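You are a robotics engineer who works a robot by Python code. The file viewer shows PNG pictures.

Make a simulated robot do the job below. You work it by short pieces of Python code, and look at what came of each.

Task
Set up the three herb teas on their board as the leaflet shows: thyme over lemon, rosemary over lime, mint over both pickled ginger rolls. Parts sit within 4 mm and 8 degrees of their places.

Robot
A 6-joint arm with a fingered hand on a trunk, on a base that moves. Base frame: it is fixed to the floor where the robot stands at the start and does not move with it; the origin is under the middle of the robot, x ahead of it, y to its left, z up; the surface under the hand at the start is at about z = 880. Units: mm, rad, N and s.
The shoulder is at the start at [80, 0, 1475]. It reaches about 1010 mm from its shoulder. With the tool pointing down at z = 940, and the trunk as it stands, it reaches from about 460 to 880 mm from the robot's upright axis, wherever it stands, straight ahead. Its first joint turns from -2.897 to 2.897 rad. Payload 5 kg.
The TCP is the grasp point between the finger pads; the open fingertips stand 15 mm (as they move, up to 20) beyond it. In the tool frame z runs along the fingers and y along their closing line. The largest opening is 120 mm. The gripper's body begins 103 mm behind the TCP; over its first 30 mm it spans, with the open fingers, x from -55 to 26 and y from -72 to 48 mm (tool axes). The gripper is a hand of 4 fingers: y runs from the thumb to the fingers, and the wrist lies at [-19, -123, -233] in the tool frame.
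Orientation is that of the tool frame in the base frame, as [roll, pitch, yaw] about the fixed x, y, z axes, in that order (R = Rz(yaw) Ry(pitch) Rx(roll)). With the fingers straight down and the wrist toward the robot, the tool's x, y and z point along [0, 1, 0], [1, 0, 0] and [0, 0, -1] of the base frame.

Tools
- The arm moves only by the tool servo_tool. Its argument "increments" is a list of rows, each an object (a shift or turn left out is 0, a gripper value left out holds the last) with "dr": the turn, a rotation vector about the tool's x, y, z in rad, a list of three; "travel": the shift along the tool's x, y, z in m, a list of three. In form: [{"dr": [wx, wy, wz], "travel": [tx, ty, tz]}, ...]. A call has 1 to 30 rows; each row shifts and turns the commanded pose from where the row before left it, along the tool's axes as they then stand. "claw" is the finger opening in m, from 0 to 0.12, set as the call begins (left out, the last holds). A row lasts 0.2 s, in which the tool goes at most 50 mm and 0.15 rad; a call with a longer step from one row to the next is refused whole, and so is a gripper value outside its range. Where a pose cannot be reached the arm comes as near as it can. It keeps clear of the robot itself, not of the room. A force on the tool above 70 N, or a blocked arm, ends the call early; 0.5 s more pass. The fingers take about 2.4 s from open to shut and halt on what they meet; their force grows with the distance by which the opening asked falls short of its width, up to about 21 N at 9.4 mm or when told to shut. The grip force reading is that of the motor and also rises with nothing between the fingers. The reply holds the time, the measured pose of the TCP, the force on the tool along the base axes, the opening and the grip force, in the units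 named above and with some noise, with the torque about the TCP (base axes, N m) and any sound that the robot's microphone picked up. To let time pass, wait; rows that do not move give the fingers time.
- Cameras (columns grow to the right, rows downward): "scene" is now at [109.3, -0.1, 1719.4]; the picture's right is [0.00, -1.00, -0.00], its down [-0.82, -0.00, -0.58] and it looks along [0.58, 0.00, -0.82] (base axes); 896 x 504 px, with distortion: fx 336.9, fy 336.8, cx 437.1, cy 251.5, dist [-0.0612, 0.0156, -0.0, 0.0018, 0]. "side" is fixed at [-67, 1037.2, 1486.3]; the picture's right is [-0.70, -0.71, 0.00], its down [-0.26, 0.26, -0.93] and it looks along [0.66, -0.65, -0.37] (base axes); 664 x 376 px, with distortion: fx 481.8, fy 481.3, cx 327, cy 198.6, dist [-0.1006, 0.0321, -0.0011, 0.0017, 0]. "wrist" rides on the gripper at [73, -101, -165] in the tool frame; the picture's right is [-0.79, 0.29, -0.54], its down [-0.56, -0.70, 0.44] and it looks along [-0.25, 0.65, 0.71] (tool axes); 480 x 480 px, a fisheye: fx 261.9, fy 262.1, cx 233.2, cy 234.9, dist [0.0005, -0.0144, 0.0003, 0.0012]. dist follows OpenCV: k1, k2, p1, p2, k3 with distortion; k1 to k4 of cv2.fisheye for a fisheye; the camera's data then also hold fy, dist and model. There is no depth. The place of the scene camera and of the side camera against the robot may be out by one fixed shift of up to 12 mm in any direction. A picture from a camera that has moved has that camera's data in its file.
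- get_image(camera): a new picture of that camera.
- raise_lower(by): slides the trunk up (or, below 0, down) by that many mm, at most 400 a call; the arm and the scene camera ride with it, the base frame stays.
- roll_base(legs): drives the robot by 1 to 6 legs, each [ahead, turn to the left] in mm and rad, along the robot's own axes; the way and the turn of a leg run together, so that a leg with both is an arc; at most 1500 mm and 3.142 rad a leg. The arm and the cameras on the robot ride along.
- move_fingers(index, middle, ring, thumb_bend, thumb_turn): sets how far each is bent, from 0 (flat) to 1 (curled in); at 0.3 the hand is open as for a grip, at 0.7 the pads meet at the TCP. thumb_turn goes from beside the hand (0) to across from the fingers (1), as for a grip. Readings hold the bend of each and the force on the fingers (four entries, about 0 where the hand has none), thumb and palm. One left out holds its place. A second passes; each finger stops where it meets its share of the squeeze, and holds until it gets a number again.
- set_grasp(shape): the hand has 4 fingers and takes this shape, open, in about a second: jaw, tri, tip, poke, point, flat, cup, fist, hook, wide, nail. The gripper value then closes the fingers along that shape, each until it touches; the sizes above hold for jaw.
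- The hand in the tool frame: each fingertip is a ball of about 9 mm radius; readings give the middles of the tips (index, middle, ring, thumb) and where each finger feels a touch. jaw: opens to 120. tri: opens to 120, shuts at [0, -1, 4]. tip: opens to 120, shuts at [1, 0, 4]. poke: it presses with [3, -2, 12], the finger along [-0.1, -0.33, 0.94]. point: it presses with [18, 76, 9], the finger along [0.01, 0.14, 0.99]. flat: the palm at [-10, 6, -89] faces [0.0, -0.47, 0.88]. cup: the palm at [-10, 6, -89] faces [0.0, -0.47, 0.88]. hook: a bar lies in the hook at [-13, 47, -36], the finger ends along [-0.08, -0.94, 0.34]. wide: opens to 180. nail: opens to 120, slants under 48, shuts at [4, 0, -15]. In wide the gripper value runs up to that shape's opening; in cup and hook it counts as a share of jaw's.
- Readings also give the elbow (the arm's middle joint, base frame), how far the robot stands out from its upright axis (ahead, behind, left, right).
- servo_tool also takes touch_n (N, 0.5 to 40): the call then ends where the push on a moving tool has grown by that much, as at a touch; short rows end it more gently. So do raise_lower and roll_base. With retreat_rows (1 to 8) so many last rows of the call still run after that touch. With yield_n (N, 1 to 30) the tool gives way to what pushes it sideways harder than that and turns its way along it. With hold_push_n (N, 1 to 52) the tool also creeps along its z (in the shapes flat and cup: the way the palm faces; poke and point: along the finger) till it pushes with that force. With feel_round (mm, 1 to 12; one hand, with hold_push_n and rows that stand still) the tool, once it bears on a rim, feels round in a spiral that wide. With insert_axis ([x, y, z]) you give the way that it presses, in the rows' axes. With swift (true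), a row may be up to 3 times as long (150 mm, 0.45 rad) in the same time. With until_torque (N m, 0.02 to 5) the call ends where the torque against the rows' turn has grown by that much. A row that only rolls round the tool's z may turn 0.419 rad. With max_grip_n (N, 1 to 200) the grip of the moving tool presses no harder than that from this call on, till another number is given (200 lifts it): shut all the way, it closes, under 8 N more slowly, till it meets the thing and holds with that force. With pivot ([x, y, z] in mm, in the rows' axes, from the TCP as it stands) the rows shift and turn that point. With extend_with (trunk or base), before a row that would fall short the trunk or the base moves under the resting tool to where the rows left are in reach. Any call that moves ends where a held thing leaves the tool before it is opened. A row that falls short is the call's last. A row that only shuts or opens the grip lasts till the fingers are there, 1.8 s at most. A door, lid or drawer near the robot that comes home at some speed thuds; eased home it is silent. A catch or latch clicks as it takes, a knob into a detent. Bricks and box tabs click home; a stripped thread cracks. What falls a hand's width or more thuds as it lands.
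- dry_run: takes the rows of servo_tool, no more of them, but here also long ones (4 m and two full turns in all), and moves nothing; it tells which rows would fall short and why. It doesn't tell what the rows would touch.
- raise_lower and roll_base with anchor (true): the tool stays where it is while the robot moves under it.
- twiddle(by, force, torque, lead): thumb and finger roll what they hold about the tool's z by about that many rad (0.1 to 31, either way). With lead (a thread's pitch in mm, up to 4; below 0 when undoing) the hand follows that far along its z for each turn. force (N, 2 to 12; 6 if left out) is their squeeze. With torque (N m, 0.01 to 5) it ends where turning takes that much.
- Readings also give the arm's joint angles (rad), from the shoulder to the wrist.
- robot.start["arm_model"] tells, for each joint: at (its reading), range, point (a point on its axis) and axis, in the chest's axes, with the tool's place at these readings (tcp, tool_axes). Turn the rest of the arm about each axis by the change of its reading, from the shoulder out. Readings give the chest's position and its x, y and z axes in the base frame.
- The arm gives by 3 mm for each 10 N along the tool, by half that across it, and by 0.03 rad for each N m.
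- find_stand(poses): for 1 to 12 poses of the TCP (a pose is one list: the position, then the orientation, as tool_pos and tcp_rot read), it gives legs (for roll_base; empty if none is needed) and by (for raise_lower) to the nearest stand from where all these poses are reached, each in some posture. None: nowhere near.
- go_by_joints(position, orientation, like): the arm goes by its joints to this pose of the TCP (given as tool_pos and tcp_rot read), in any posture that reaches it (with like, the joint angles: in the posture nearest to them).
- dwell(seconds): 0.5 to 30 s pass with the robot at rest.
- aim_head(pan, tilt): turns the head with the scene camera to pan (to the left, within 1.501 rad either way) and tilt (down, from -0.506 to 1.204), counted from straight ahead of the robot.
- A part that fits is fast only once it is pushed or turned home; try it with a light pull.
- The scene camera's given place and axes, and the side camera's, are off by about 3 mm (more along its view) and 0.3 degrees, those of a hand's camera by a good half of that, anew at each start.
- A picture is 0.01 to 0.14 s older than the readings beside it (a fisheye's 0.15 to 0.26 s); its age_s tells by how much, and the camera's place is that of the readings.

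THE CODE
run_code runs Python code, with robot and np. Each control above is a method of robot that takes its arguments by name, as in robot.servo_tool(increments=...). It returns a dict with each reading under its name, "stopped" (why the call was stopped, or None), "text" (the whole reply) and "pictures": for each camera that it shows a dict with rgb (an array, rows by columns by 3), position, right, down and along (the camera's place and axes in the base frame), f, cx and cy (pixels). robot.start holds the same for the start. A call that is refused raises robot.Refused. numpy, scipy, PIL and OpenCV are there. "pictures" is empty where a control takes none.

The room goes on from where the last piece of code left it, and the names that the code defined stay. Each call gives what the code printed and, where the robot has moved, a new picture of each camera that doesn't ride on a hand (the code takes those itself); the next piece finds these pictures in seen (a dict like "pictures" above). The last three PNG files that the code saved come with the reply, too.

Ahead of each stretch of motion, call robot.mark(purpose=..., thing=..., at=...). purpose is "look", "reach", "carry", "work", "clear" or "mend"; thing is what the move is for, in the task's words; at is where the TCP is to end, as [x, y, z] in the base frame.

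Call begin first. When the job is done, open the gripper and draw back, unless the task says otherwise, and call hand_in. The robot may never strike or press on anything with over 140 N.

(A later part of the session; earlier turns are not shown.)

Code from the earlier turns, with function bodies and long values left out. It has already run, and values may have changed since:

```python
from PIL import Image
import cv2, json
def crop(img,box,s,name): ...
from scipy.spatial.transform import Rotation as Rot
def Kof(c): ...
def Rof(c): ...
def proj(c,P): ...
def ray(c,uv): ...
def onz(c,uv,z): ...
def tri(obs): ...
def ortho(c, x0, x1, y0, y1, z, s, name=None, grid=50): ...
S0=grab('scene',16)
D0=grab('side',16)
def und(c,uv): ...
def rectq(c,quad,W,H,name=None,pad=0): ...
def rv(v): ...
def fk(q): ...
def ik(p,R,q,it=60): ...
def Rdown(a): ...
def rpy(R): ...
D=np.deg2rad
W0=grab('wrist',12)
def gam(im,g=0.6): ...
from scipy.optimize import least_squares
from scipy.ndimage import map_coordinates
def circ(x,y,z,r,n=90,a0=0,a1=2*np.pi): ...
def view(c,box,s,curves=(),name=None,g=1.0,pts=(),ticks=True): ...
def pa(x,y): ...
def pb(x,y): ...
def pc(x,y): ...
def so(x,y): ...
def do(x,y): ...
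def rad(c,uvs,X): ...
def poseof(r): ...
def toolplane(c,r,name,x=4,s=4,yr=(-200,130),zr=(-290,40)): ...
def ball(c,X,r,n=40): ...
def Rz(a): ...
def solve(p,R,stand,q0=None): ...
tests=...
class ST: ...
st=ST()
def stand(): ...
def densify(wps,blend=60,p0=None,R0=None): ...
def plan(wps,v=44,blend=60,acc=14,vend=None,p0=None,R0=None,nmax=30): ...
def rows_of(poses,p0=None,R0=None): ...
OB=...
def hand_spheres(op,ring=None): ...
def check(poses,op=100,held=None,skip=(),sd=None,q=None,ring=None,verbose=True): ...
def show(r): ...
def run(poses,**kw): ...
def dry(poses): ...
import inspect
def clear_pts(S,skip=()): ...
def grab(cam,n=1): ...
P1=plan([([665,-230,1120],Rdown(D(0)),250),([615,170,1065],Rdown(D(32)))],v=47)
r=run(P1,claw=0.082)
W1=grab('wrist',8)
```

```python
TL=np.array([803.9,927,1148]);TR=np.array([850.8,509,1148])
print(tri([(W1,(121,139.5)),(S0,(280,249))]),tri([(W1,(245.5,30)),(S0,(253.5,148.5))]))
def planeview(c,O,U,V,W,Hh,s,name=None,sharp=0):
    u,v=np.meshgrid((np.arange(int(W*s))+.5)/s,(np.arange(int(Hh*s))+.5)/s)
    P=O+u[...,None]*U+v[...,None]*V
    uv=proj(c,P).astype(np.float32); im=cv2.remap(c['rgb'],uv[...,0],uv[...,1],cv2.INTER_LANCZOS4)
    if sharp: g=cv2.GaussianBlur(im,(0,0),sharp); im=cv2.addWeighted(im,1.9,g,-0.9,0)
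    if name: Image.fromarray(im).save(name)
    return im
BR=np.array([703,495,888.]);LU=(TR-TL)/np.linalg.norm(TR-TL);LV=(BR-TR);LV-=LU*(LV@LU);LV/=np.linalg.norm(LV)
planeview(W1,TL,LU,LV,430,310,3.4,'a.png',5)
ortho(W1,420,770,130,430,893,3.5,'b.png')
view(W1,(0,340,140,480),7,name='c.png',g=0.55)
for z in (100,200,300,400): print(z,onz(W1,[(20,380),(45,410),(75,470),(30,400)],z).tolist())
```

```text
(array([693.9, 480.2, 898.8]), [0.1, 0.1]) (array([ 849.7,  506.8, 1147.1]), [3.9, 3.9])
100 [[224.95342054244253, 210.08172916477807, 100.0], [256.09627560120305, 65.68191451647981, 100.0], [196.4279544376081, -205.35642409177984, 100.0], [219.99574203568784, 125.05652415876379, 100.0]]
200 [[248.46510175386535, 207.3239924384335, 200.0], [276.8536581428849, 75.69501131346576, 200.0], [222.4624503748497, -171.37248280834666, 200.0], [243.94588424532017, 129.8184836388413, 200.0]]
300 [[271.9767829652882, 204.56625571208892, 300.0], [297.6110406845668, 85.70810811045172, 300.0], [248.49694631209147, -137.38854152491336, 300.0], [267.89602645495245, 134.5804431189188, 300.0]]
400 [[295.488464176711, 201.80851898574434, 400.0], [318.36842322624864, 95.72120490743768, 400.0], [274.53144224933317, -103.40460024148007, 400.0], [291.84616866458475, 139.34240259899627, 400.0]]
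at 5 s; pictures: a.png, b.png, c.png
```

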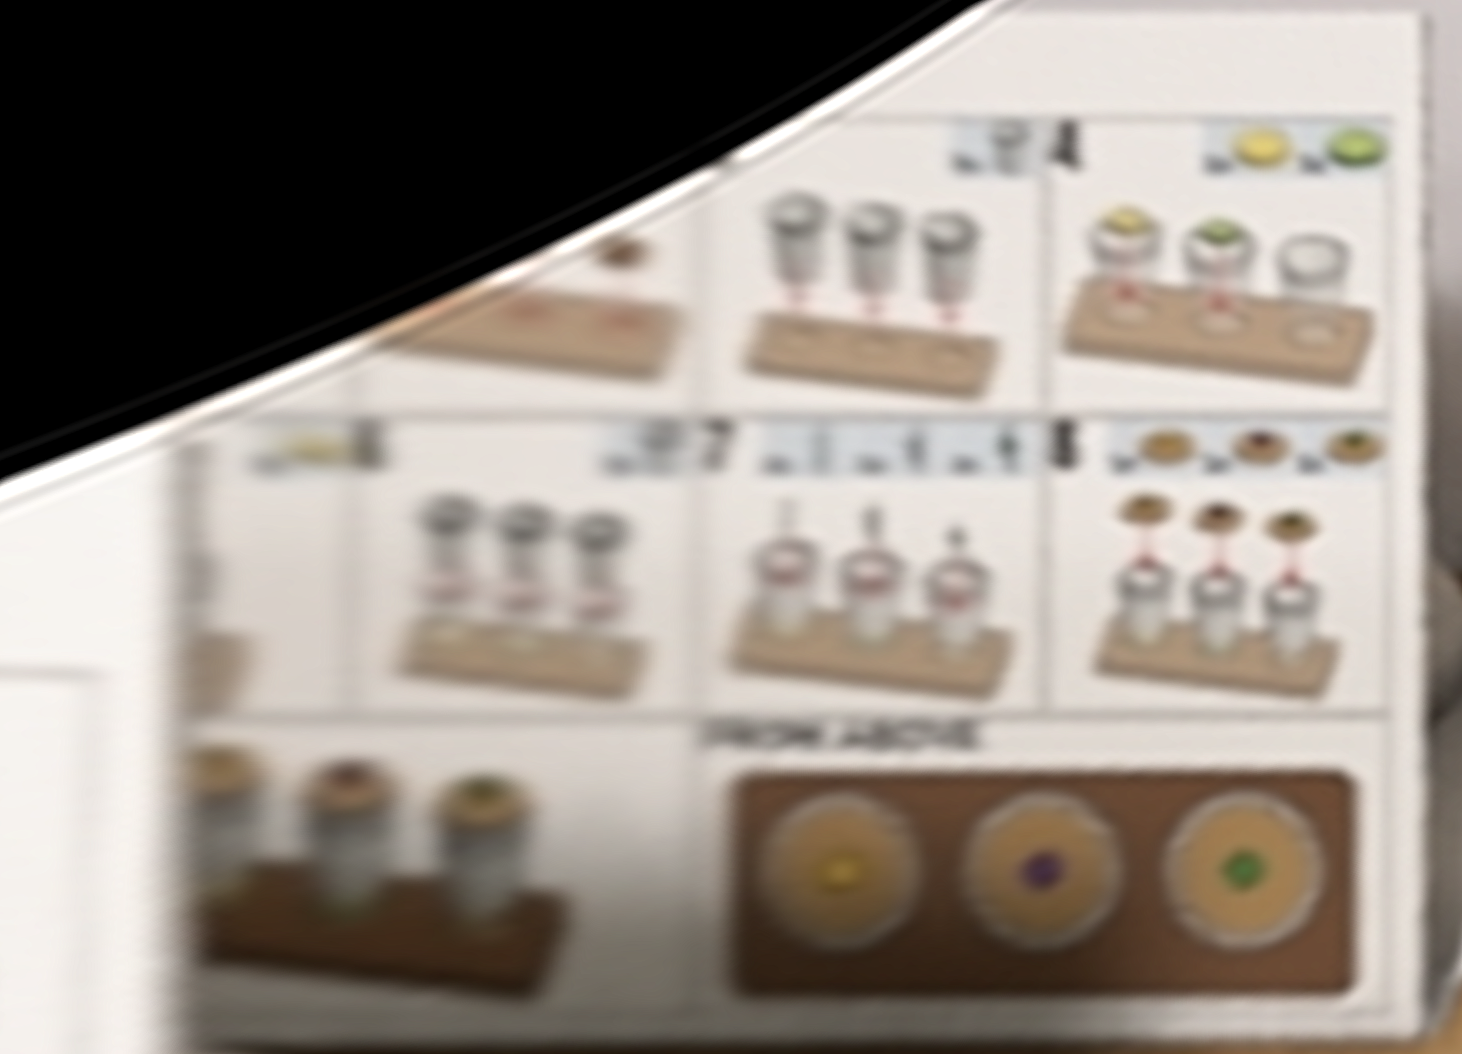

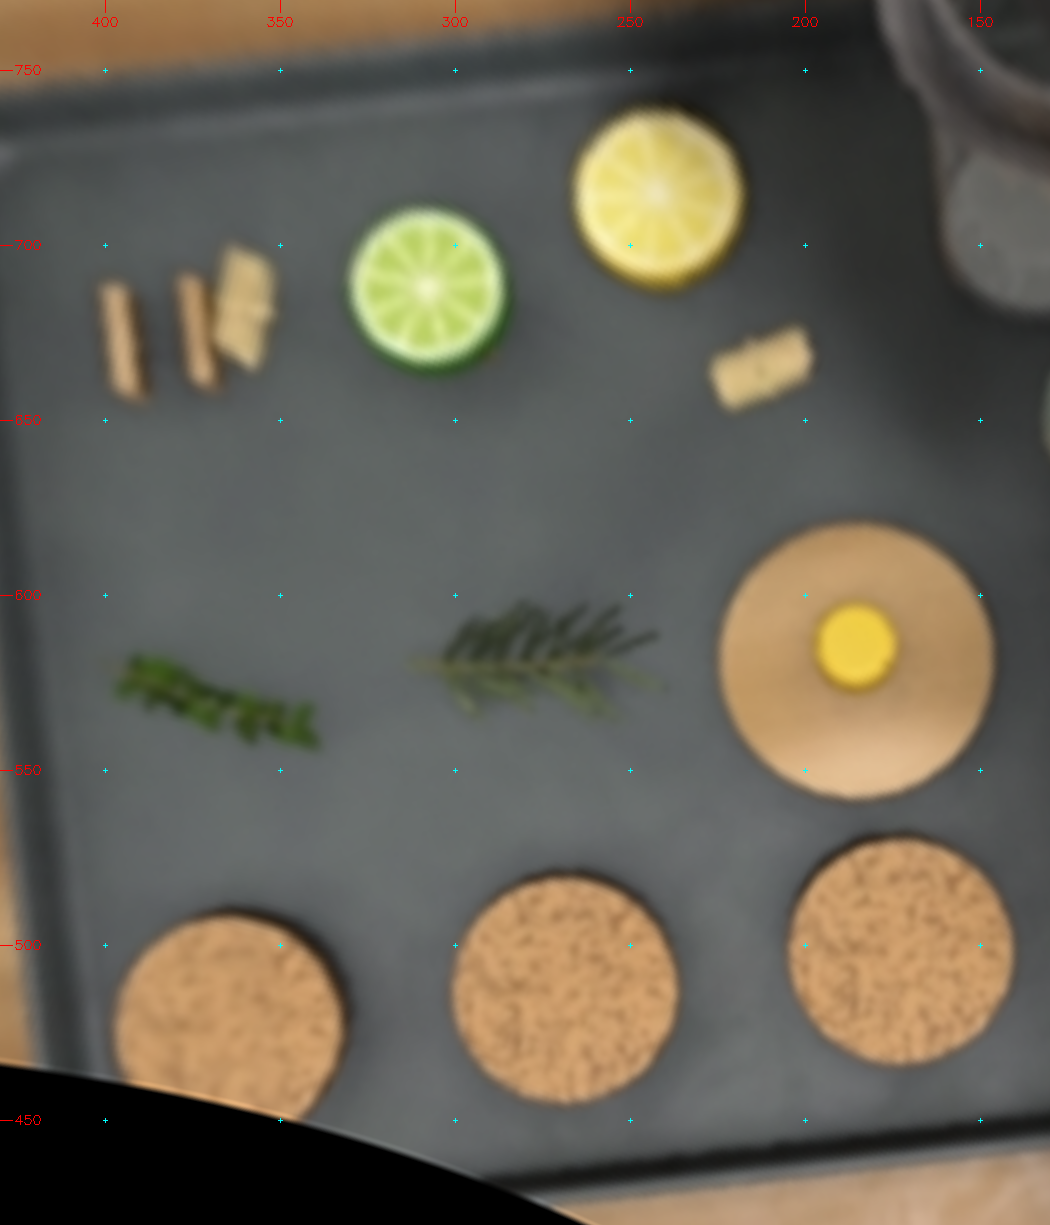

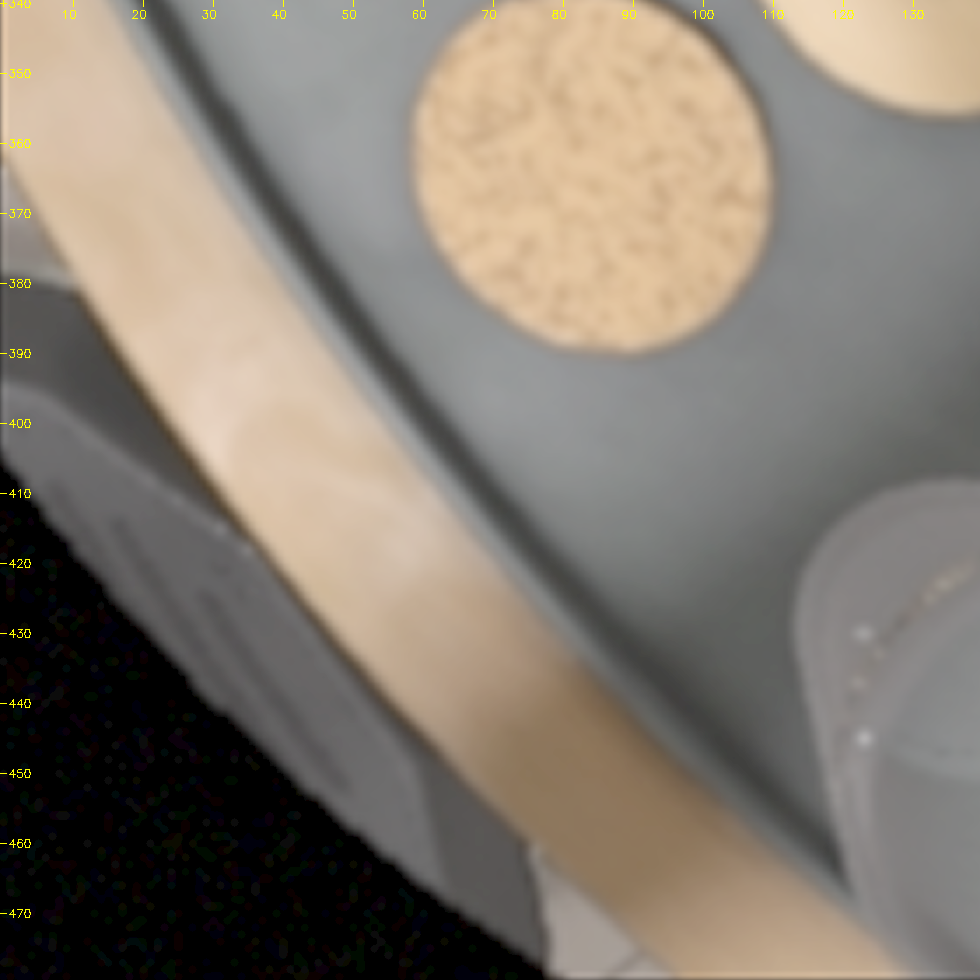

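```python
def hand_spheres(op,ring=None):
    h=op/2+9.5; out=[]
    def fing(x,h):
        pts=np.array([[x,35,-93],[x,38+0.38*h,-50],[x,14+0.8*h,-20],[x,h,5]],float)
        for a,b in zip(pts[:-1],pts[1:]):
            for t in (0,.5): out.append(np.r_[a+(b-a)*t,11])
        out.append(np.r_[pts[-1],9])
    fing(11,h);fing(-11,h)
    for x in(-34,-50):
        for y,z in((35,-90),(32,-65),(28,-42),(8,-45),(-8,-64)): out.append(np.array([x,y,z,10]))
    for t,r in zip(np.linspace(0,1,7),(17,17,16,13,11,11,9)): out.append(np.r_[0,-30+(-h+30)*t,-115+118*t,r])
    for x in (10,-15,-42):
        for y,z in ((30,-100),(0,-118),(-30,-133),(-58,-146)): out.append(np.array([x,y,z,18]))
    out+= [np.array([-19,-80,-175,42]),np.array([-19,-123,-233,50]),np.array([78,-112,-178,28])]
    return np.array(out)
P=plan([([505,335,1020],Rdown(D(48)),120),([477,363,945],Rdown(D(51)))],v=44)
check(P,op=82)
r=run(P);print(r['fingertips'])
W2=grab('wrist',8);W2['r']=r;W1['r']=st.log[-2];W0['r']=robot.start
view(W2,(0,0,480,480),2.4,name='a.png')
ortho(W2,400,620,230,450,900,5,'b.png',grid=20)
```

```text
9 rows; ik err 0.0 q4 1.85..1.99 q6 -1.67..-1.35 q2min 0.14 dqmax 0.08 | near: {}
t 7.7 pos [476.9, 363.0, 942.8] err [-0.1  0.  -2.2] rot err mrad [ 3.  1. -2.] F [-0.4, 0.4, 0.8] open 80.6 grip 0.0 ff [0.0, 0.1, 0.1, 0.1, 0.0, 0.0] chest z 1475.6  
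    joints allow a turn about the tool's z of [1.745, -1.745]
[[11.1, 50.4, 5.1], [-11.2, 49.2, 5.0], [-32.2, -8.0, -64.9], [-0.5, -51.1, 2.3]]
at 8 s; pictures: scene, side, a.png, b.png
```

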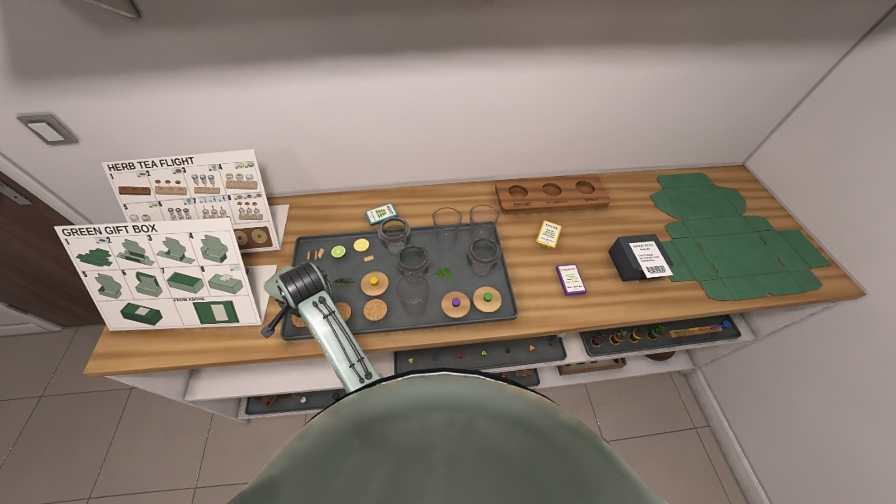

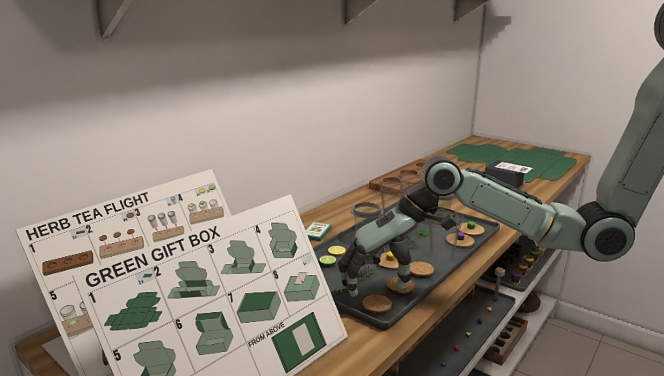

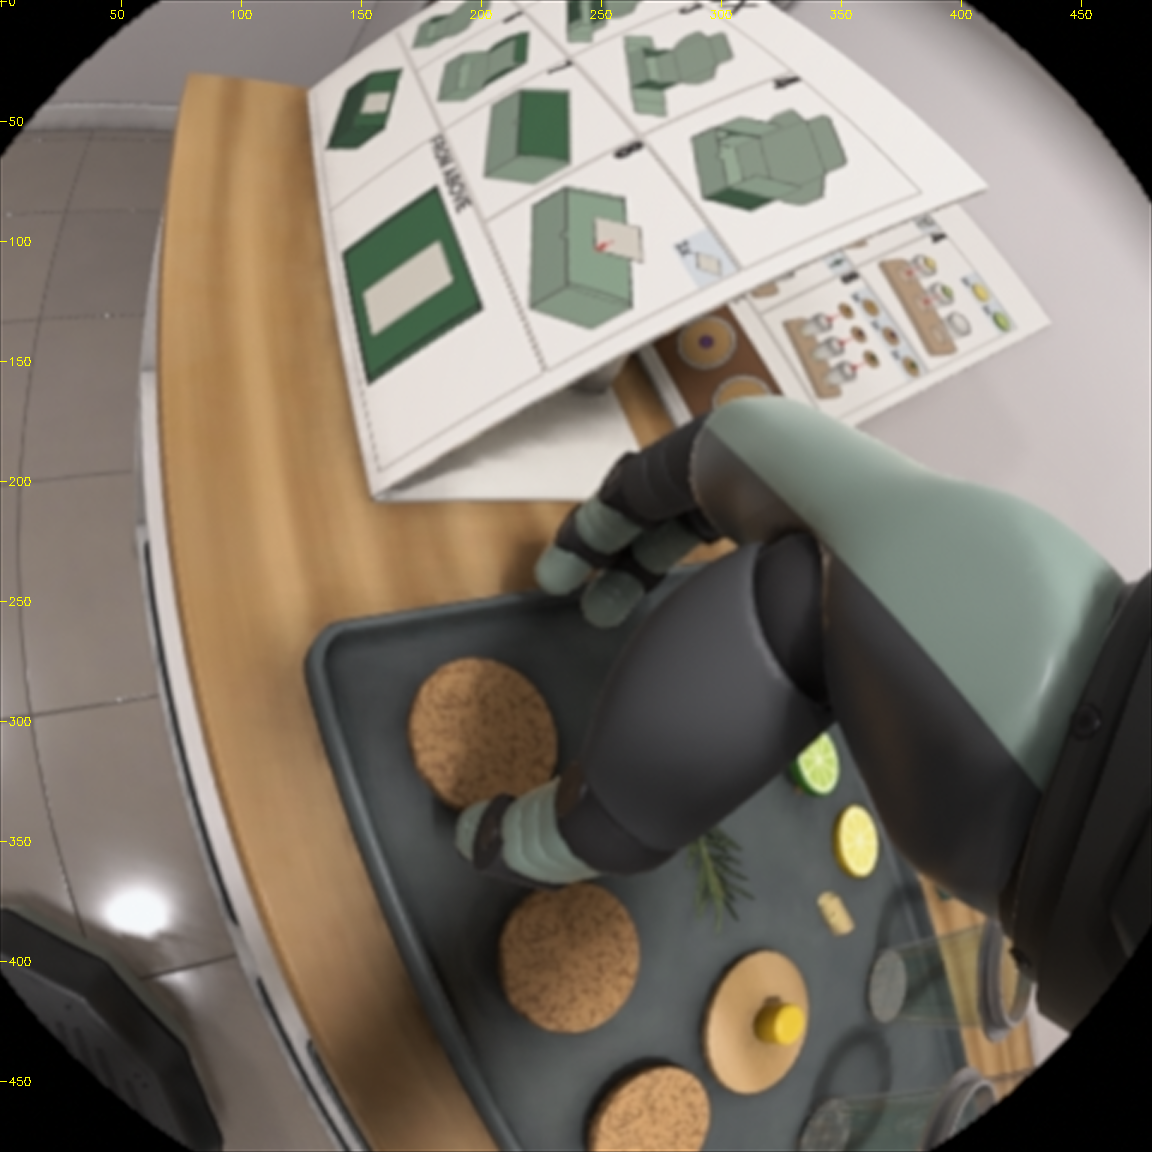

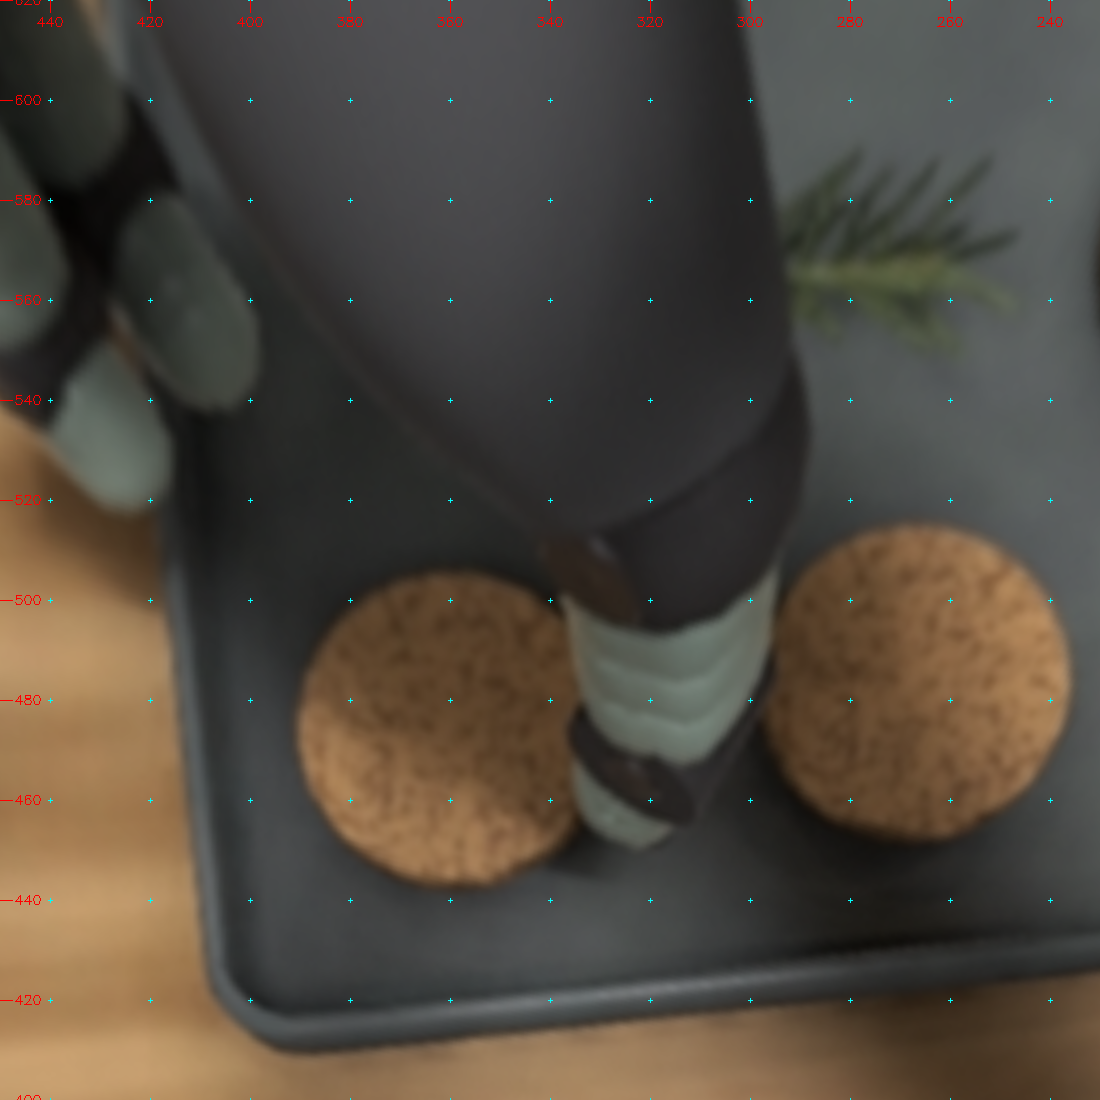

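```python
from scipy.ndimage import gaussian_filter1d
def edges(c,C,w=3.0,n=72,feat=None,sign=0,sel=None,minv=4):
    # sub-pixel edge points near the projection of a level circle C=(x,y,z,r); sign +1: inside brighter
    P=circ(*C,n=n);u=proj(c,P);t=np.roll(u,-1,0)-np.roll(u,1,0);t/=np.linalg.norm(t,axis=1)[:,None]
    nr=np.c_[t[:,1],-t[:,0]];nr*=np.sign(((u-u.mean(0))*nr).sum(1))[:,None]
    im=c['rgb'].astype(float);F=im@np.array(feat if feat is not None else [.3,.5,.2])
    s=np.arange(-w-1,w+1.01,.1);out=[]
    for i in range(n):
        if sel is not None and not sel(P[i],u[i]): continue
        if not(3<u[i,0]<im.shape[1]-4 and 3<u[i,1]<im.shape[0]-4): continue
        pr=np.mean([map_coordinates(F,[(u[i,1]+s*nr[i,1]+k*t[i,1]),(u[i,0]+s*nr[i,0]+k*t[i,0])],order=1) for k in(-.7,0,.7)],0)
        g=-gaussian_filter1d(pr,6,order=1)*10
        g=np.abs(g) if sign==0 else g*sign
        j=np.argmax(g[10:-10])+10
        if g[j]<minv or j in(10,len(s)-11): continue
        out.append(u[i]+s[j]*nr[i])
    return np.array(out).reshape(-1,2)
def adj(c,par,kind):
    d=dict(c);Rc=Rof(c)
    if kind=='side': 
        d['position']=np.array(c['position'])+par[:3]
    else: d['position']=np.array(c['position'])+par[:3]@Rc
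    Rn=rv(par[3:6]/1000).T@Rc;d['right'],d['down'],d['along']=Rn
    return d
def cres(c,uv,C):
    # pixel distance of edge points to the circle
    P=onz(c,uv,C[2]).reshape(-1,3);v=P[:,:2]-C[:2];a=np.arctan2(v[:,1],v[:,0])
    f=lambda a:proj(c,np.c_[C[0]+C[3]*np.cos(a),C[1]+C[3]*np.sin(a),np.full(len(a),C[2])])
    u=f(a);t=f(a+.01)-f(a-.01);t/=np.linalg.norm(t,axis=1)[:,None]
    return (uv[:,0]-u[:,0])*t[:,1]-(uv[:,1]-u[:,1])*t[:,0]
def track(c,C,ws=(5,3,2),**kw):
    C=np.array(C,float)
    for w in ws:
        e=edges(c,C,w,**kw)
        if len(e)<8: return e,C
        s=least_squares(lambda x:np.r_[cres(c,e,np.r_[x[:2],C[2],x[2]]),(x[2]-C[3])*1.0],C[[0,1,3]],loss='soft_l1',f_scale=.4).x
        C=np.r_[s[:2],C[2],s[2]]
    e=edges(c,C,ws[-1],**kw);e=e[np.abs(cres(c,e,C))<.8]
    return e,C
WARM=[1,0,-1]
CI={'c1':[476,361,897,32],'c2':[487,266,897,32],'c3':[497,172,897,32],'lidY':[581,184,891,39.5],'knobY':[581,184,908,10.5],'lemon':[715,241,890,24],'lime':[684,305,898,22],
'lidP':[517,-42,891,39.5],'lidG':[533,-127,891,39.5]}
E={}
cams={'S0':S0,'D0':D0,'W0':W0,'W1':W1,'W2':W2}
for cn,names,dz in(('S0',list(CI),6),('D0',['c1','c2','c3','lidY','lemon','lime','knobY'],6),('W1',['c2','c3','lidY','knobY','lemon','lime'],0),('W2',['c1','c2','lidY','knobY','lemon'],0)):
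    for k in names:
        C=np.array(CI[k],float)+[0,-5*(dz>0),dz,0]
        ft=[.5,.5,0] if k in('lemon','lime') else [.3,.7,-1] if k=='knobY' else [1,0,0]
        e,C2=track(cams[cn],C,feat=ft,sign=1,ws=(3,2,1.5) if dz else (5,3,2))
        E[(cn,k)]=e;print(cn,k,len(e),C2,'rms %.2f'%np.sqrt(np.mean(cres(cams[cn],e,C2)**2)))
view(W2,(150,260,380,480),5,name='a.png',pts=np.vstack([e for (a,b),e in E.items() if a=='W2']))
view(W1,(0,190,230,400),5,name='b.png',pts=np.vstack([e for (a,b),e in E.items() if a=='W1']))
```

```text
S0 c1 72 [475.3 356.7 903.   31.3] rms 0.10
S0 c2 72 [485.6 262.1 903.   31.2] rms 0.11
S0 c3 72 [495.7 167.3 903.   31.2] rms 0.09
S0 lidY 72 [579.2 179.1 897.   38.9] rms 0.06
S0 knobY 72 [578.6 178.9 914.   10.6] rms 0.14
S0 lemon 72 [713.9 234.8 896.   23.4] rms 0.06
S0 lime 72 [683.6 298.7 904.   21.1] rms 0.06
S0 lidP 72 [515.6 -47.3 897.   38.7] rms 0.08
S0 lidG 72 [ 531.4 -133.1  897.    38.7] rms 0.10
D0 c1 72 [478.4 354.7 903.   31.2] rms 0.12
D0 c2 72 [488.6 260.7 903.   31.3] rms 0.18
D0 c3 72 [499.  166.4 903.   31.3] rms 0.15
D0 lidY 68 [583.1 177.9 897.   38.9] rms 0.18
D0 lemon 72 [717.1 234.5 896.   23.2] rms 0.08
D0 lime 72 [686.5 297.6 904.   20.9] rms 0.15
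D0 knobY 72 [582.9 177.6 914.   11.2] rms 0.27
W1 c2 72 [487.  267.6 897.   31.4] rms 0.13
W1 c3 72 [498.  172.7 897.   31.4] rms 0.13
W1 lidY 72 [581.7 185.3 891.   39.1] rms 0.09
W1 knobY 72 [581.1 185.1 908.   10.9] rms 0.17
W1 lemon 72 [716.1 242.5 890.   23.7] rms 0.12
W1 lime 72 [685.2 306.  898.   21.1] rms 0.11
W2 c1 56 [476.2 360.  897.   31.2] rms 0.25
W2 c2 54 [485.6 266.2 897.   31.3] rms 0.32
W2 lidY 72 [578.5 184.1 891.   38.7] rms 0.07
W2 knobY 52 [578.2 183.8 908.   11. ] rms 0.46
W2 lemon 72 [711.1 239.7 890.   23.3] rms 0.11
at 8 s; pictures: a.png, b.png
```

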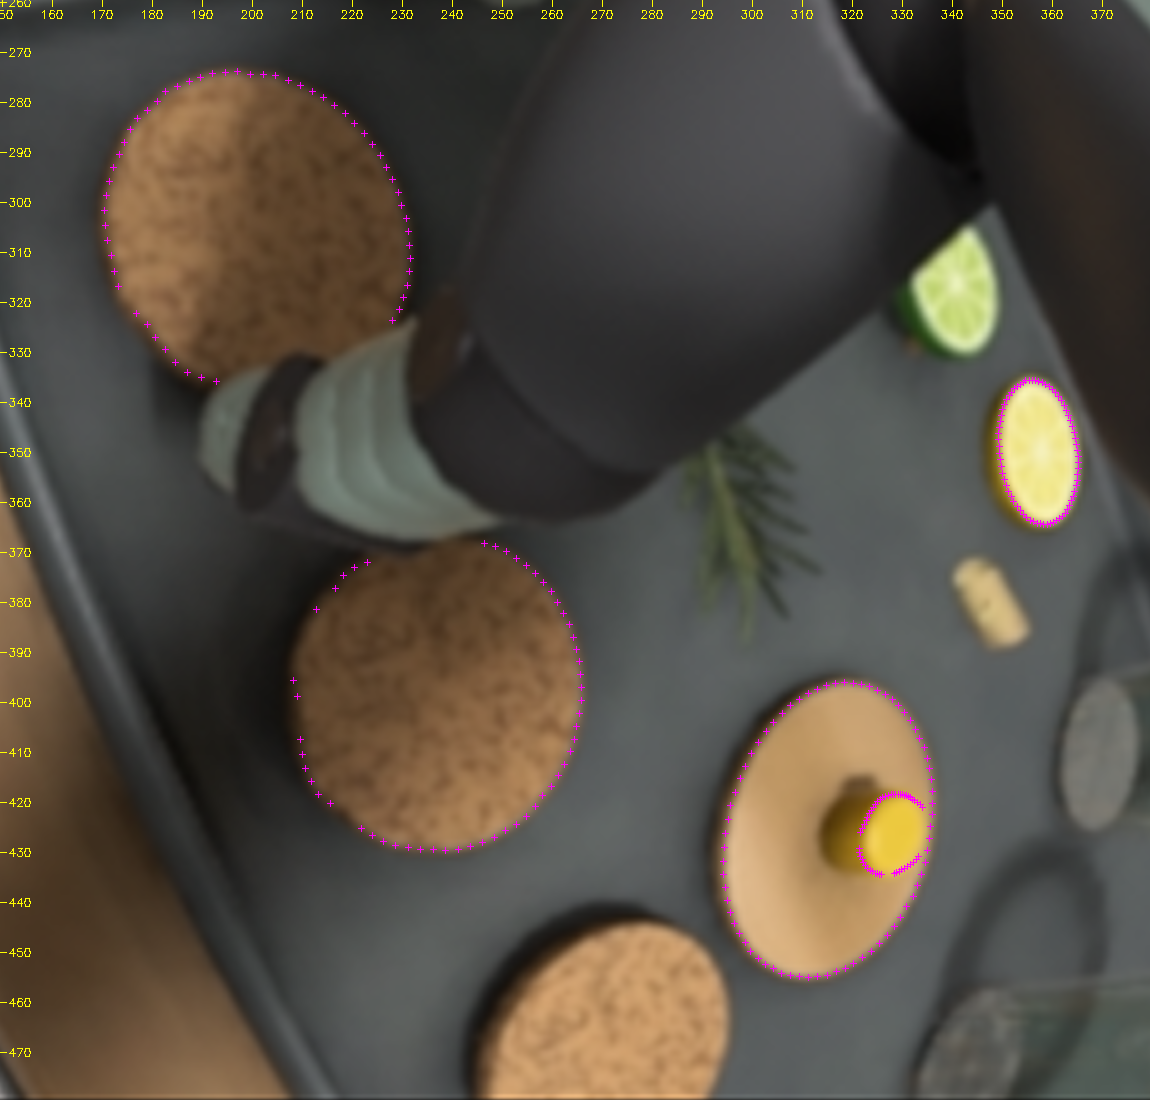

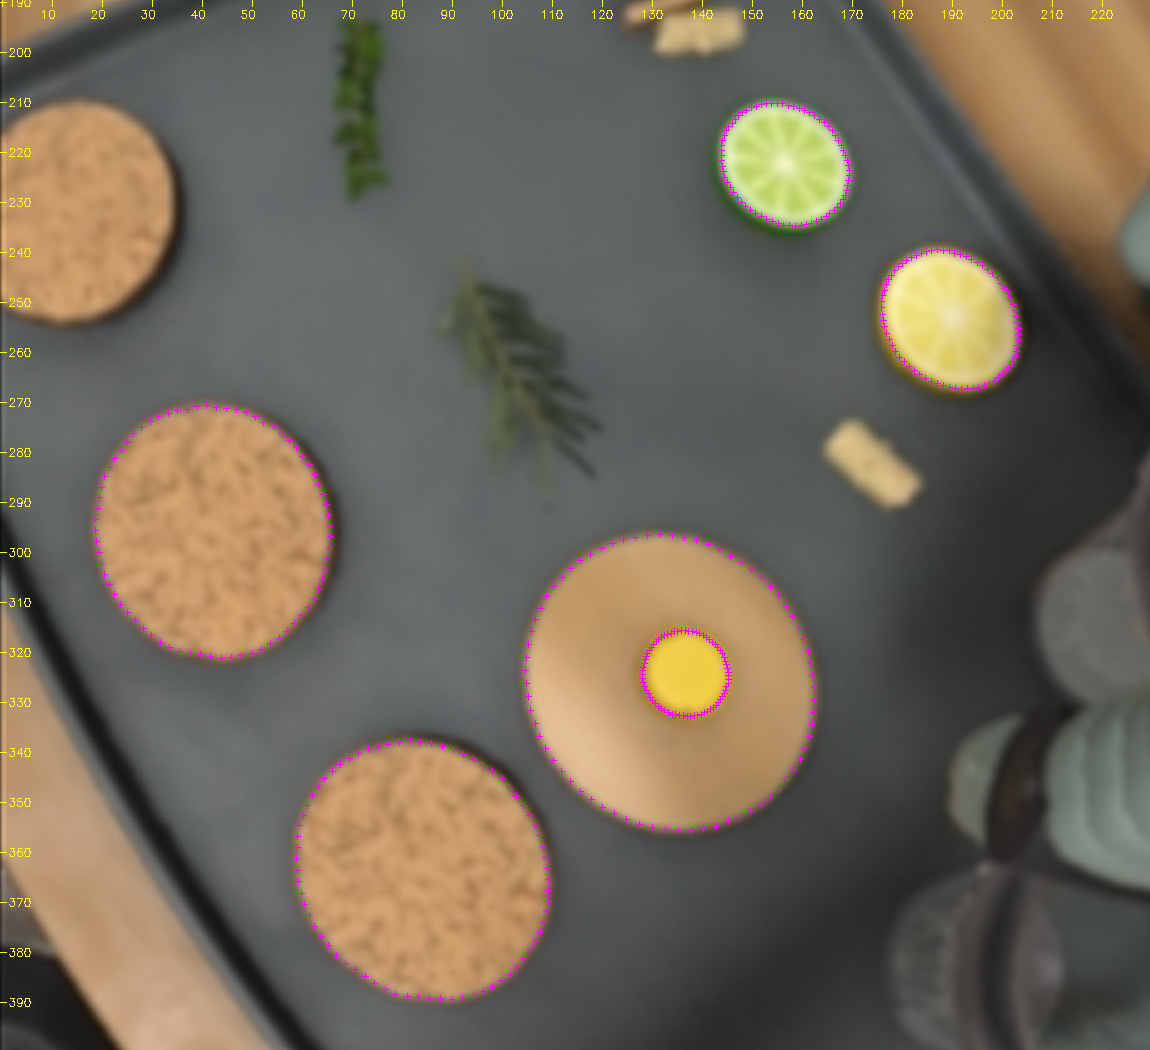

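```python
CI.update({'h1':[936,-259,902,33],'h2':[948,-377,902,33],'h3':[960,-494,902,33]})
for cn,dz in(('S0',6),('W0',2)):
    for k in('h1','h2','h3'):
        C=np.array(CI[k],float)+[-3*(dz>3),-8*(dz>3),dz,0]
        e,C2=track(cams[cn],C,feat=[1,0,0],sign=-1,ws=(3,2,1.5),minv=3)
        E[(cn,k)]=e;print(cn,k,len(e),C2,'rms %.2f'%np.sqrt(np.mean(cres(cams[cn],e,C2)**2)))
KIND=lambda cn:{'S':'scene','D':'side','W':'wrist'}[cn[0]]
CAL={'scene':np.zeros(6),'side':np.zeros(6),'wrist':np.zeros(6)}
def bundle(E,CI,cams,extra=None,verbose=True):
    ks=sorted({k for _,k in E});cs=sorted({c for c,_ in E})
    def unpack(x):
        cal={'scene':x[0:6],'side':x[6:12],'wrist':x[12:18]};o=18
        pv={c:x[o+6*i:o+6*i+6] for i,c in enumerate(cs)};o+=6*len(cs)
        C={k:x[o+4*i:o+4*i+4] for i,k in enumerate(ks)}
        return cal,pv,C
    def f(x):
        cal,pv,C=unpack(x);res=[]
        cc={c:adj(cams[c],cal[KIND(c)]+pv[c],KIND(c)) for c in cs}
        for (c,k),e in E.items():
            if len(e)<6: continue
            e=e[::max(1,len(e)//18)]
            res.append(cres(cc[c],e,C[k])/(0.35 if k[0] in 'hk' else .25))
        sh=cal['scene'][:3]@Rof(S0)
        res+= [sh/8,(sh-cal['side'][:3])/5,cal['scene'][3:]/5,cal['side'][3:]/5,cal['wrist'][:3]/1.7,cal['wrist'][3:]/3]
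        for c in cs: res.append(pv[c]/([.3,.3,.3,.8,.8,.8] if c[0]!='D' else [.01]*6))
        if extra: res.append(extra(cal,C,cc))
        return np.concatenate(res)
    x0=np.r_[CAL['scene'],CAL['side'],CAL['wrist'],np.zeros(6*len(cs)),np.concatenate([CI[k] for k in ks])]
    s=least_squares(f,x0,loss='soft_l1',f_scale=2,max_nfev=15)
    cal,pv,C=unpack(s.x);sd=np.sqrt(np.diag(np.linalg.inv(s.jac.T@s.jac)));scal,_,sC=unpack(sd)
    if verbose:
        print('chi',np.sqrt(np.mean(s.fun**2)))
        for k in cal: print(k,cal[k],'+-',scal[k])
        print('scene shift base',cal['scene'][:3]@Rof(S0))
        for k in C: print(k,C[k],'+-',sC[k])
    return cal,pv,C
cal,pv,CB=bundle(E,CI,cams)
view(S0,(495,170,615,215),10,name='a.png',pts=np.vstack([e for (a,b),e in E.items() if a=='S0' and b[0]=='h']))
c=adj(W2,cal['wrist'],'wrist');p,R=poseof(W2['r']);tips=np.array(W2['r']['fingertips'])@R.T+p
view(c,(170,200,290,380),6,[ball(c,t,9,40) for t in tips],'b.png',g=.7)
```

```text
S0 h1 61 [ 930.9 -268.8  908.    32.4] rms 0.15
S0 h2 72 [ 942.6 -386.5  908.    32.4] rms 0.17
S0 h3 72 [ 954.  -504.8  908.    32.7] rms 0.15
W0 h1 60 [ 937.7 -259.9  904.    32.1] rms 0.15
W0 h2 72 [ 949.5 -377.9  904.    32.1] rms 0.25
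W0 h3 72 [ 960.5 -495.8  904.    32.6] rms 0.16
chi 1.7348720637979487
scene [-1.2  0.5  1.7 -0.4 -1.7 -1. ] +- [2.4 2.7 2.6 2.5 2.4 1.8]
side [-0.3  2.1 -2.8 -3.8 -1.3  0.6] +- [2.7 3.5 3.3 2.1 2.3 2.1]
wrist [ 0.  -0.1 -0.2 -0.4 -0.2 -1. ] +- [1.5 1.5 1.6 2.  1.7 1.5]
scene shift base [ 0.6  1.2 -1.7]
c1 [476.5 361.1 898.4  31.2] +- [1.8 1.8 1.9 0.1]
c2 [486.6 266.7 897.6  31.3] +- [1.7 1.6 1.9 0.1]
c3 [497.3 171.8 897.   31.3] +- [1.7 1.5 2.  0.1]
h1 [ 936.  -259.8  902.4   32.6] +- [3.4 2.2 3.  0.3]
h2 [ 948.  -377.7  902.4   32.6] +- [4.  2.2 3.4 0.3]
h3 [ 959.9 -495.   902.3   32.9] +- [5.  2.4 4.2 0.4]
knobY [580.4 184.  907.9  10.9] +- [1.8 1.6 1.9 0.1]
lemon [715.  240.9 890.1  23.5] +- [2.1 1.8 2.  0.1]
lidG [ 533.1 -128.1  891.2   39.1] +- [ 7687513.5  2363907.5 15009155.9   711932.3]
lidP [517.2 -42.6 891.1  39.1] +- [ 5642448.    617156.8 11448854.    541777.7]
lidY [580.9 184.2 891.1  39. ] +- [1.8 1.6 2.  0.1]
lime [684.1 304.5 898.7  21. ] +- [2.1 1.8 2.  0.1]
at 8 s; pictures: a.png, b.png
```

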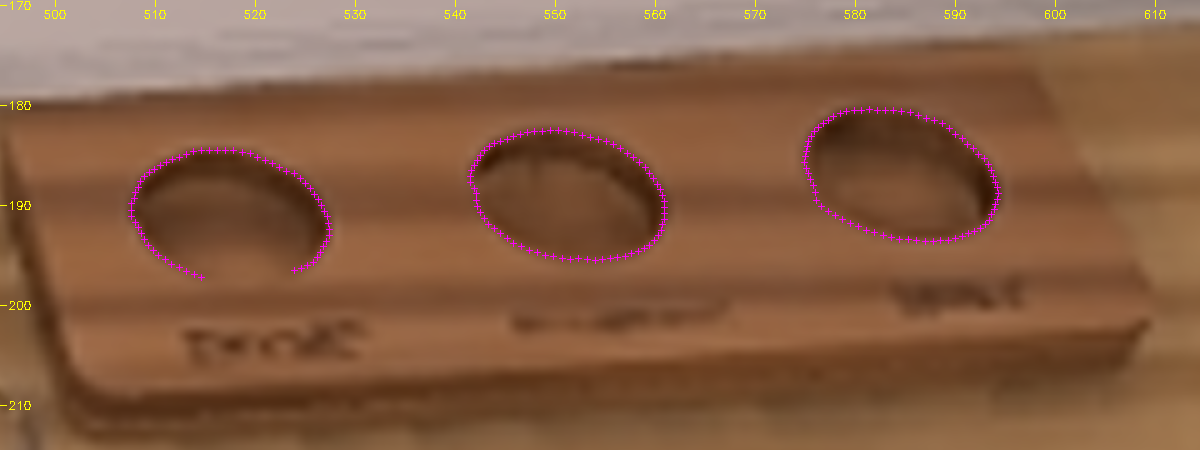

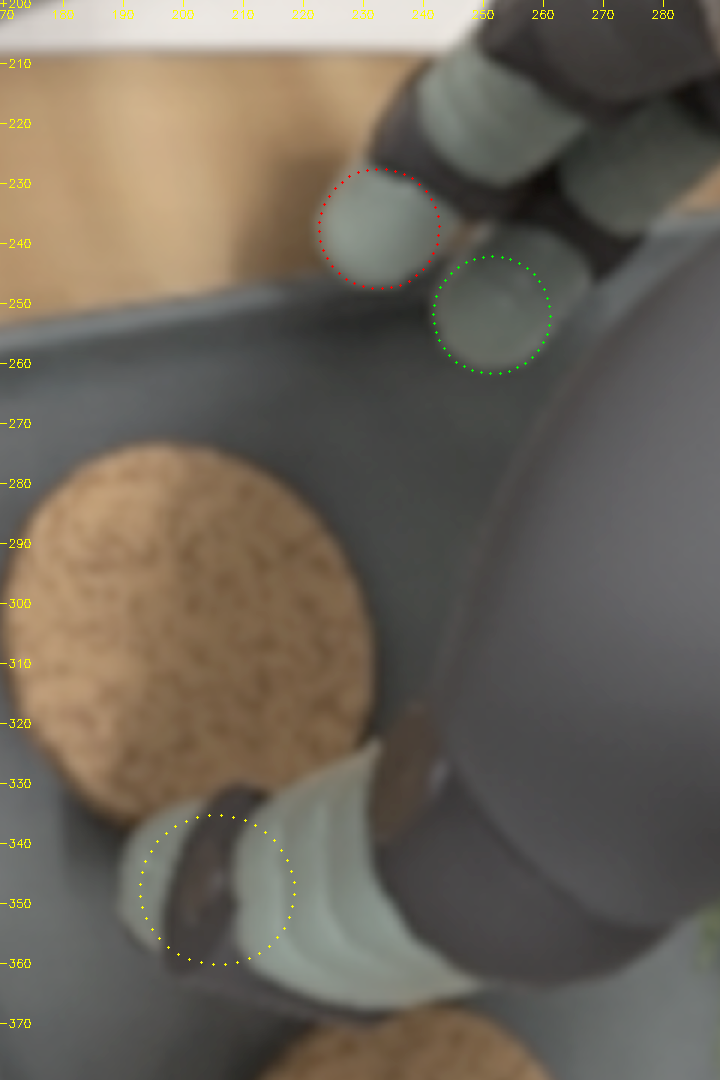

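```python
def gn(f,x,it=8,k=2.0):
    x=np.array(x,float)
    for i in range(it):
        r=f(x);J=np.array([(f(x+1e-2*np.eye(len(x))[j])-r)/1e-2 for j in range(len(x))]).T
        w=1/np.sqrt(1+(r/k)**2) if i>1 else np.ones(len(r))
        A=J.T@(J*w[:,None]);dx=-np.linalg.solve(A,J.T@(r*w));x+=dx
        if np.abs(dx).max()<.02 and i>2: break
    return x,f(x),np.sqrt(np.diag(np.linalg.inv(A)))
def bundle(E,CI,cams,extra=None,verbose=True):
    ks=sorted({k for _,k in E});cs=sorted({c for c,_ in E});C0=np.concatenate([CI[k] for k in ks]).astype(float)
    def unpack(x):
        cal={'scene':x[0:6],'side':x[6:12],'wrist':x[12:18]};o=18
        pv={c:x[o+6*i:o+6*i+6] for i,c in enumerate(cs)};o+=6*len(cs)
        C={k:x[o+4*i:o+4*i+4] for i,k in enumerate(ks)}
        return cal,pv,C
    cache={}
    def f(x):
        cal,pv,C=unpack(x);res=[]
        cp={c:cal[KIND(c)]+pv[c] for c in cs};cc={c:adj(cams[c],cp[c],KIND(c)) for c in cs}
        for (c,k),e in E.items():
            if len(e)<6: continue
            key=(c,k,cp[c].tobytes(),C[k].tobytes())
            if key not in cache: cache[key]=cres(cc[c],e[::max(1,len(e)//18)],C[k])/(0.35 if k[0] in 'hk' else .25)
            res.append(cache[key])
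        sh=cal['scene'][:3]@Rof(S0)
        res+= [sh/8,(sh-cal['side'][:3])/5,cal['scene'][3:]/5,cal['side'][3:]/5,cal['wrist'][:3]/1.7,cal['wrist'][3:]/3,(x[-len(C0):]-C0)/20]
        for c in cs: res.append(pv[c]/([.3,.3,.3,.8,.8,.8] if c[0]!='D' else [.01]*6))
        if extra: res.append(extra(cal,C,cc))
        return np.concatenate(res)
    x0=np.r_[CAL['scene'],CAL['side'],CAL['wrist'],np.zeros(6*len(cs)),C0]
    x,r,sd=gn(f,x0)
    cal,pv,C=unpack(x);scal,_,sC=unpack(sd)
    if verbose:
        print('chi',np.sqrt(np.mean(r**2)))
        for k in cal: print(k,cal[k],'+-',scal[k])
        print('scene shift base',cal['scene'][:3]@Rof(S0))
        for k in C: print(k,C[k],'+-',sC[k])
    return cal,pv,C
def same(cal,C,cc):
    return np.array([C['c1'][2]-C['c2'][2],C['c3'][2]-C['c2'][2],C['h1'][2]-C['h2'][2],C['h3'][2]-C['h2'][2],C['lidP'][2]-C['lidY'][2],C['lidG'][2]-C['lidY'][2]])/0.3
cal,pv,CB=bundle(E,CI,cams,same)
c=adj(W2,cal['wrist'],'wrist')
view(c,(170,200,290,380),6,[ball(c,t,9,40) for t in tips],'b.png',g=.7)
```

```text
chi 0.6206643656648705
scene [-1.6 -1.6  7.8 -2.  -2.8 -4.4] +- [2.  2.5 1.9 2.3 2.  1.6]
side [ 1.1  5.6 -0.3 -4.5  1.  -3.1] +- [2.5 3.  3.  1.8 2.1 1.8]
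wrist [ 1.2 -0.5  0.6 -4.3  0.2 -3.8] +- [1.5 1.4 1.5 2.  1.5 1.3]
scene shift base [ 5.8  1.6 -5.4]
c1 [477.6 359.5 897.8  31.2] +- [1.6 1.5 1.8 0.1]
c2 [487.9 265.2 897.6  31.3] +- [1.5 1.4 1.8 0.1]
c3 [498.5 170.4 897.5  31.3] +- [1.5 1.4 1.8 0.1]
h1 [ 935.7 -262.7  901.9   32.2] +- [2.7 2.  2.5 0.2]
h2 [ 948.1 -380.4  901.9   32.2] +- [2.8 2.1 2.5 0.2]
h3 [ 959.9 -498.2  901.9   32.7] +- [2.9 2.2 2.6 0.2]
knobY [581.6 182.7 908.3  10.9] +- [1.6 1.5 1.8 0.1]
lemon [716.5 239.4 889.7  23.5] +- [1.9 1.7 1.8 0.1]
lidG [ 536.  -129.5  891.3   38.7] +- [1.6 1.5 1.8 0.2]
lidP [519.8 -43.8 891.3  38.7] +- [1.6 1.4 1.8 0.2]
lidY [582.1 182.8 891.3  39. ] +- [1.7 1.5 1.8 0.1]
lime [685.5 302.8 898.1  21. ] +- [1.9 1.7 1.8 0.1]
at 8 s; pictures: b.png
```

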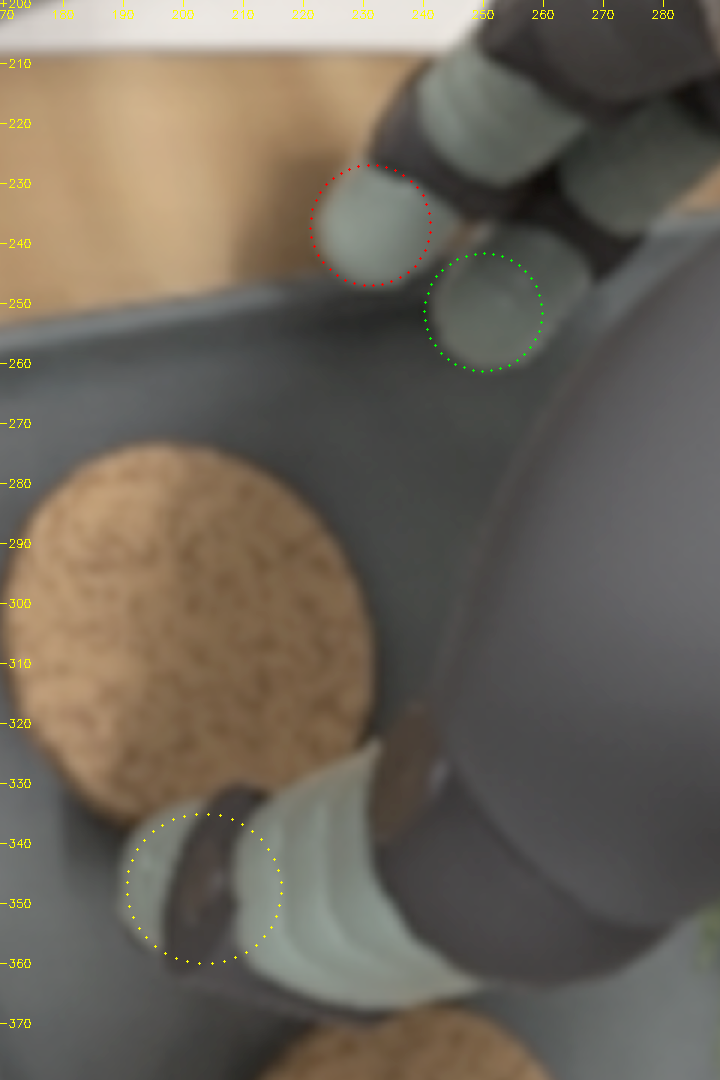

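```python
p2,R2=poseof(W2['r']);TIP2=np.array(W2['r']['fingertips'])[:2]@R2.T+p2;UV2=proj(W2,TIP2)
def same(cal,C,cc):
    a=np.array([C['c1'][2]-C['c2'][2],C['c3'][2]-C['c2'][2],C['h1'][2]-C['h2'][2],C['h3'][2]-C['h2'][2],C['lidP'][2]-C['lidY'][2],C['lidG'][2]-C['lidY'][2]])/0.3
    return np.r_[a,(proj(adj(W2,cal['wrist'],'wrist'),TIP2)-UV2).ravel()/0.9]
cal,pv,CB=bundle(E,CI,cams,same)
CAL.update({k:v.copy() for k,v in cal.items()});CI.update({k:v.copy() for k,v in CB.items()})
def cw(c): return adj(c,CAL['wrist'],'wrist')
def cs(c): return adj(c,CAL['scene'],'scene')
def cd(c): return adj(c,CAL['side'],'side')
def orthov(c,x0,x1,y0,y1,z,s,circles=(),name=None,g=1,grid=20):
    ortho(c,x0,x1,y0,y1,z,s,'tmp.png',grid);im=np.array(Image.open('tmp.png'));import os;os.remove('tmp.png')
    if g!=1: im=gam(im,g)
    for x,y,r in circles: cv2.circle(im,(int((y1-y)*s*16),int((x1-x)*s*16)),int(r*s*16),(255,0,255),1,cv2.LINE_AA,4)
    if name: Image.fromarray(im).save(name)
    return im
def tipsat(p,R,op):
    h=op/2+9.5;T=np.array([[11.1,h,5.1],[-11.2,h-.6,5],[-.5,-h-1,2.6]])@R.T+p
    return [(t[0],t[1],9) for t in T]
def Rg(h,t=-0.028): return Rdown(D(h))@rv([t,0,0])
cir=tipsat(np.r_[CI['c1'][:2],900],Rg(38),73)+tipsat(np.r_[CI['c2'][:2],900],Rg(50),73)+tipsat(np.r_[CI['c3'][:2],900],Rg(62),73)
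a=orthov(cw(W2),400,600,110,440,897,4,cir,'a.png',.7);b=orthov(cs(S0),400,600,110,440,897,4,cir,'b.png',.7)
```

```text
chi 0.6198303212862846
scene [-2.  -1.1  8.  -2.1 -3.3 -5. ] +- [1.9 2.2 1.6 2.3 1.9 1.4]
side [-0.   6.  -0.8 -4.6  0.4 -3.5] +- [2.1 2.6 2.6 1.8 1.9 1.8]
wrist [ 0.2 -0.8  0.7 -3.9 -0.3 -4.3] +- [0.6 0.7 1.5 1.9 1.4 1.2]
scene shift base [ 5.5  2.  -5.9]
c1 [476.8 360.2 897.3  31.2] +- [1.2 0.8 1.5 0.1]
c2 [487.2 266.  897.1  31.3] +- [1.2 0.7 1.5 0.1]
c3 [497.9 171.2 897.   31.3] +- [1.2 0.6 1.5 0.1]
h1 [ 935.  -261.5  901.7   32.2] +- [2.4 1.1 2.3 0.2]
h2 [ 947.5 -379.   901.7   32.1] +- [2.5 1.2 2.3 0.2]
h3 [ 959.3 -496.7  901.8   32.6] +- [2.6 1.3 2.4 0.2]
knobY [581.  183.6 907.8  10.9] +- [1.3 0.7 1.5 0.1]
lemon [715.8 240.3 889.1  23.5] +- [1.5 0.8 1.6 0.1]
lidG [ 535.6 -128.6  890.8   38.7] +- [1.3 0.9 1.6 0.2]
lidP [519.3 -43.  890.8  38.7] +- [1.3 0.8 1.6 0.2]
lidY [581.5 183.6 890.8  39. ] +- [1.3 0.7 1.5 0.1]
lime [684.8 303.7 897.5  21. ] +- [1.5 0.8 1.5 0.1]
at 8 s; pictures: a.png, b.png
```

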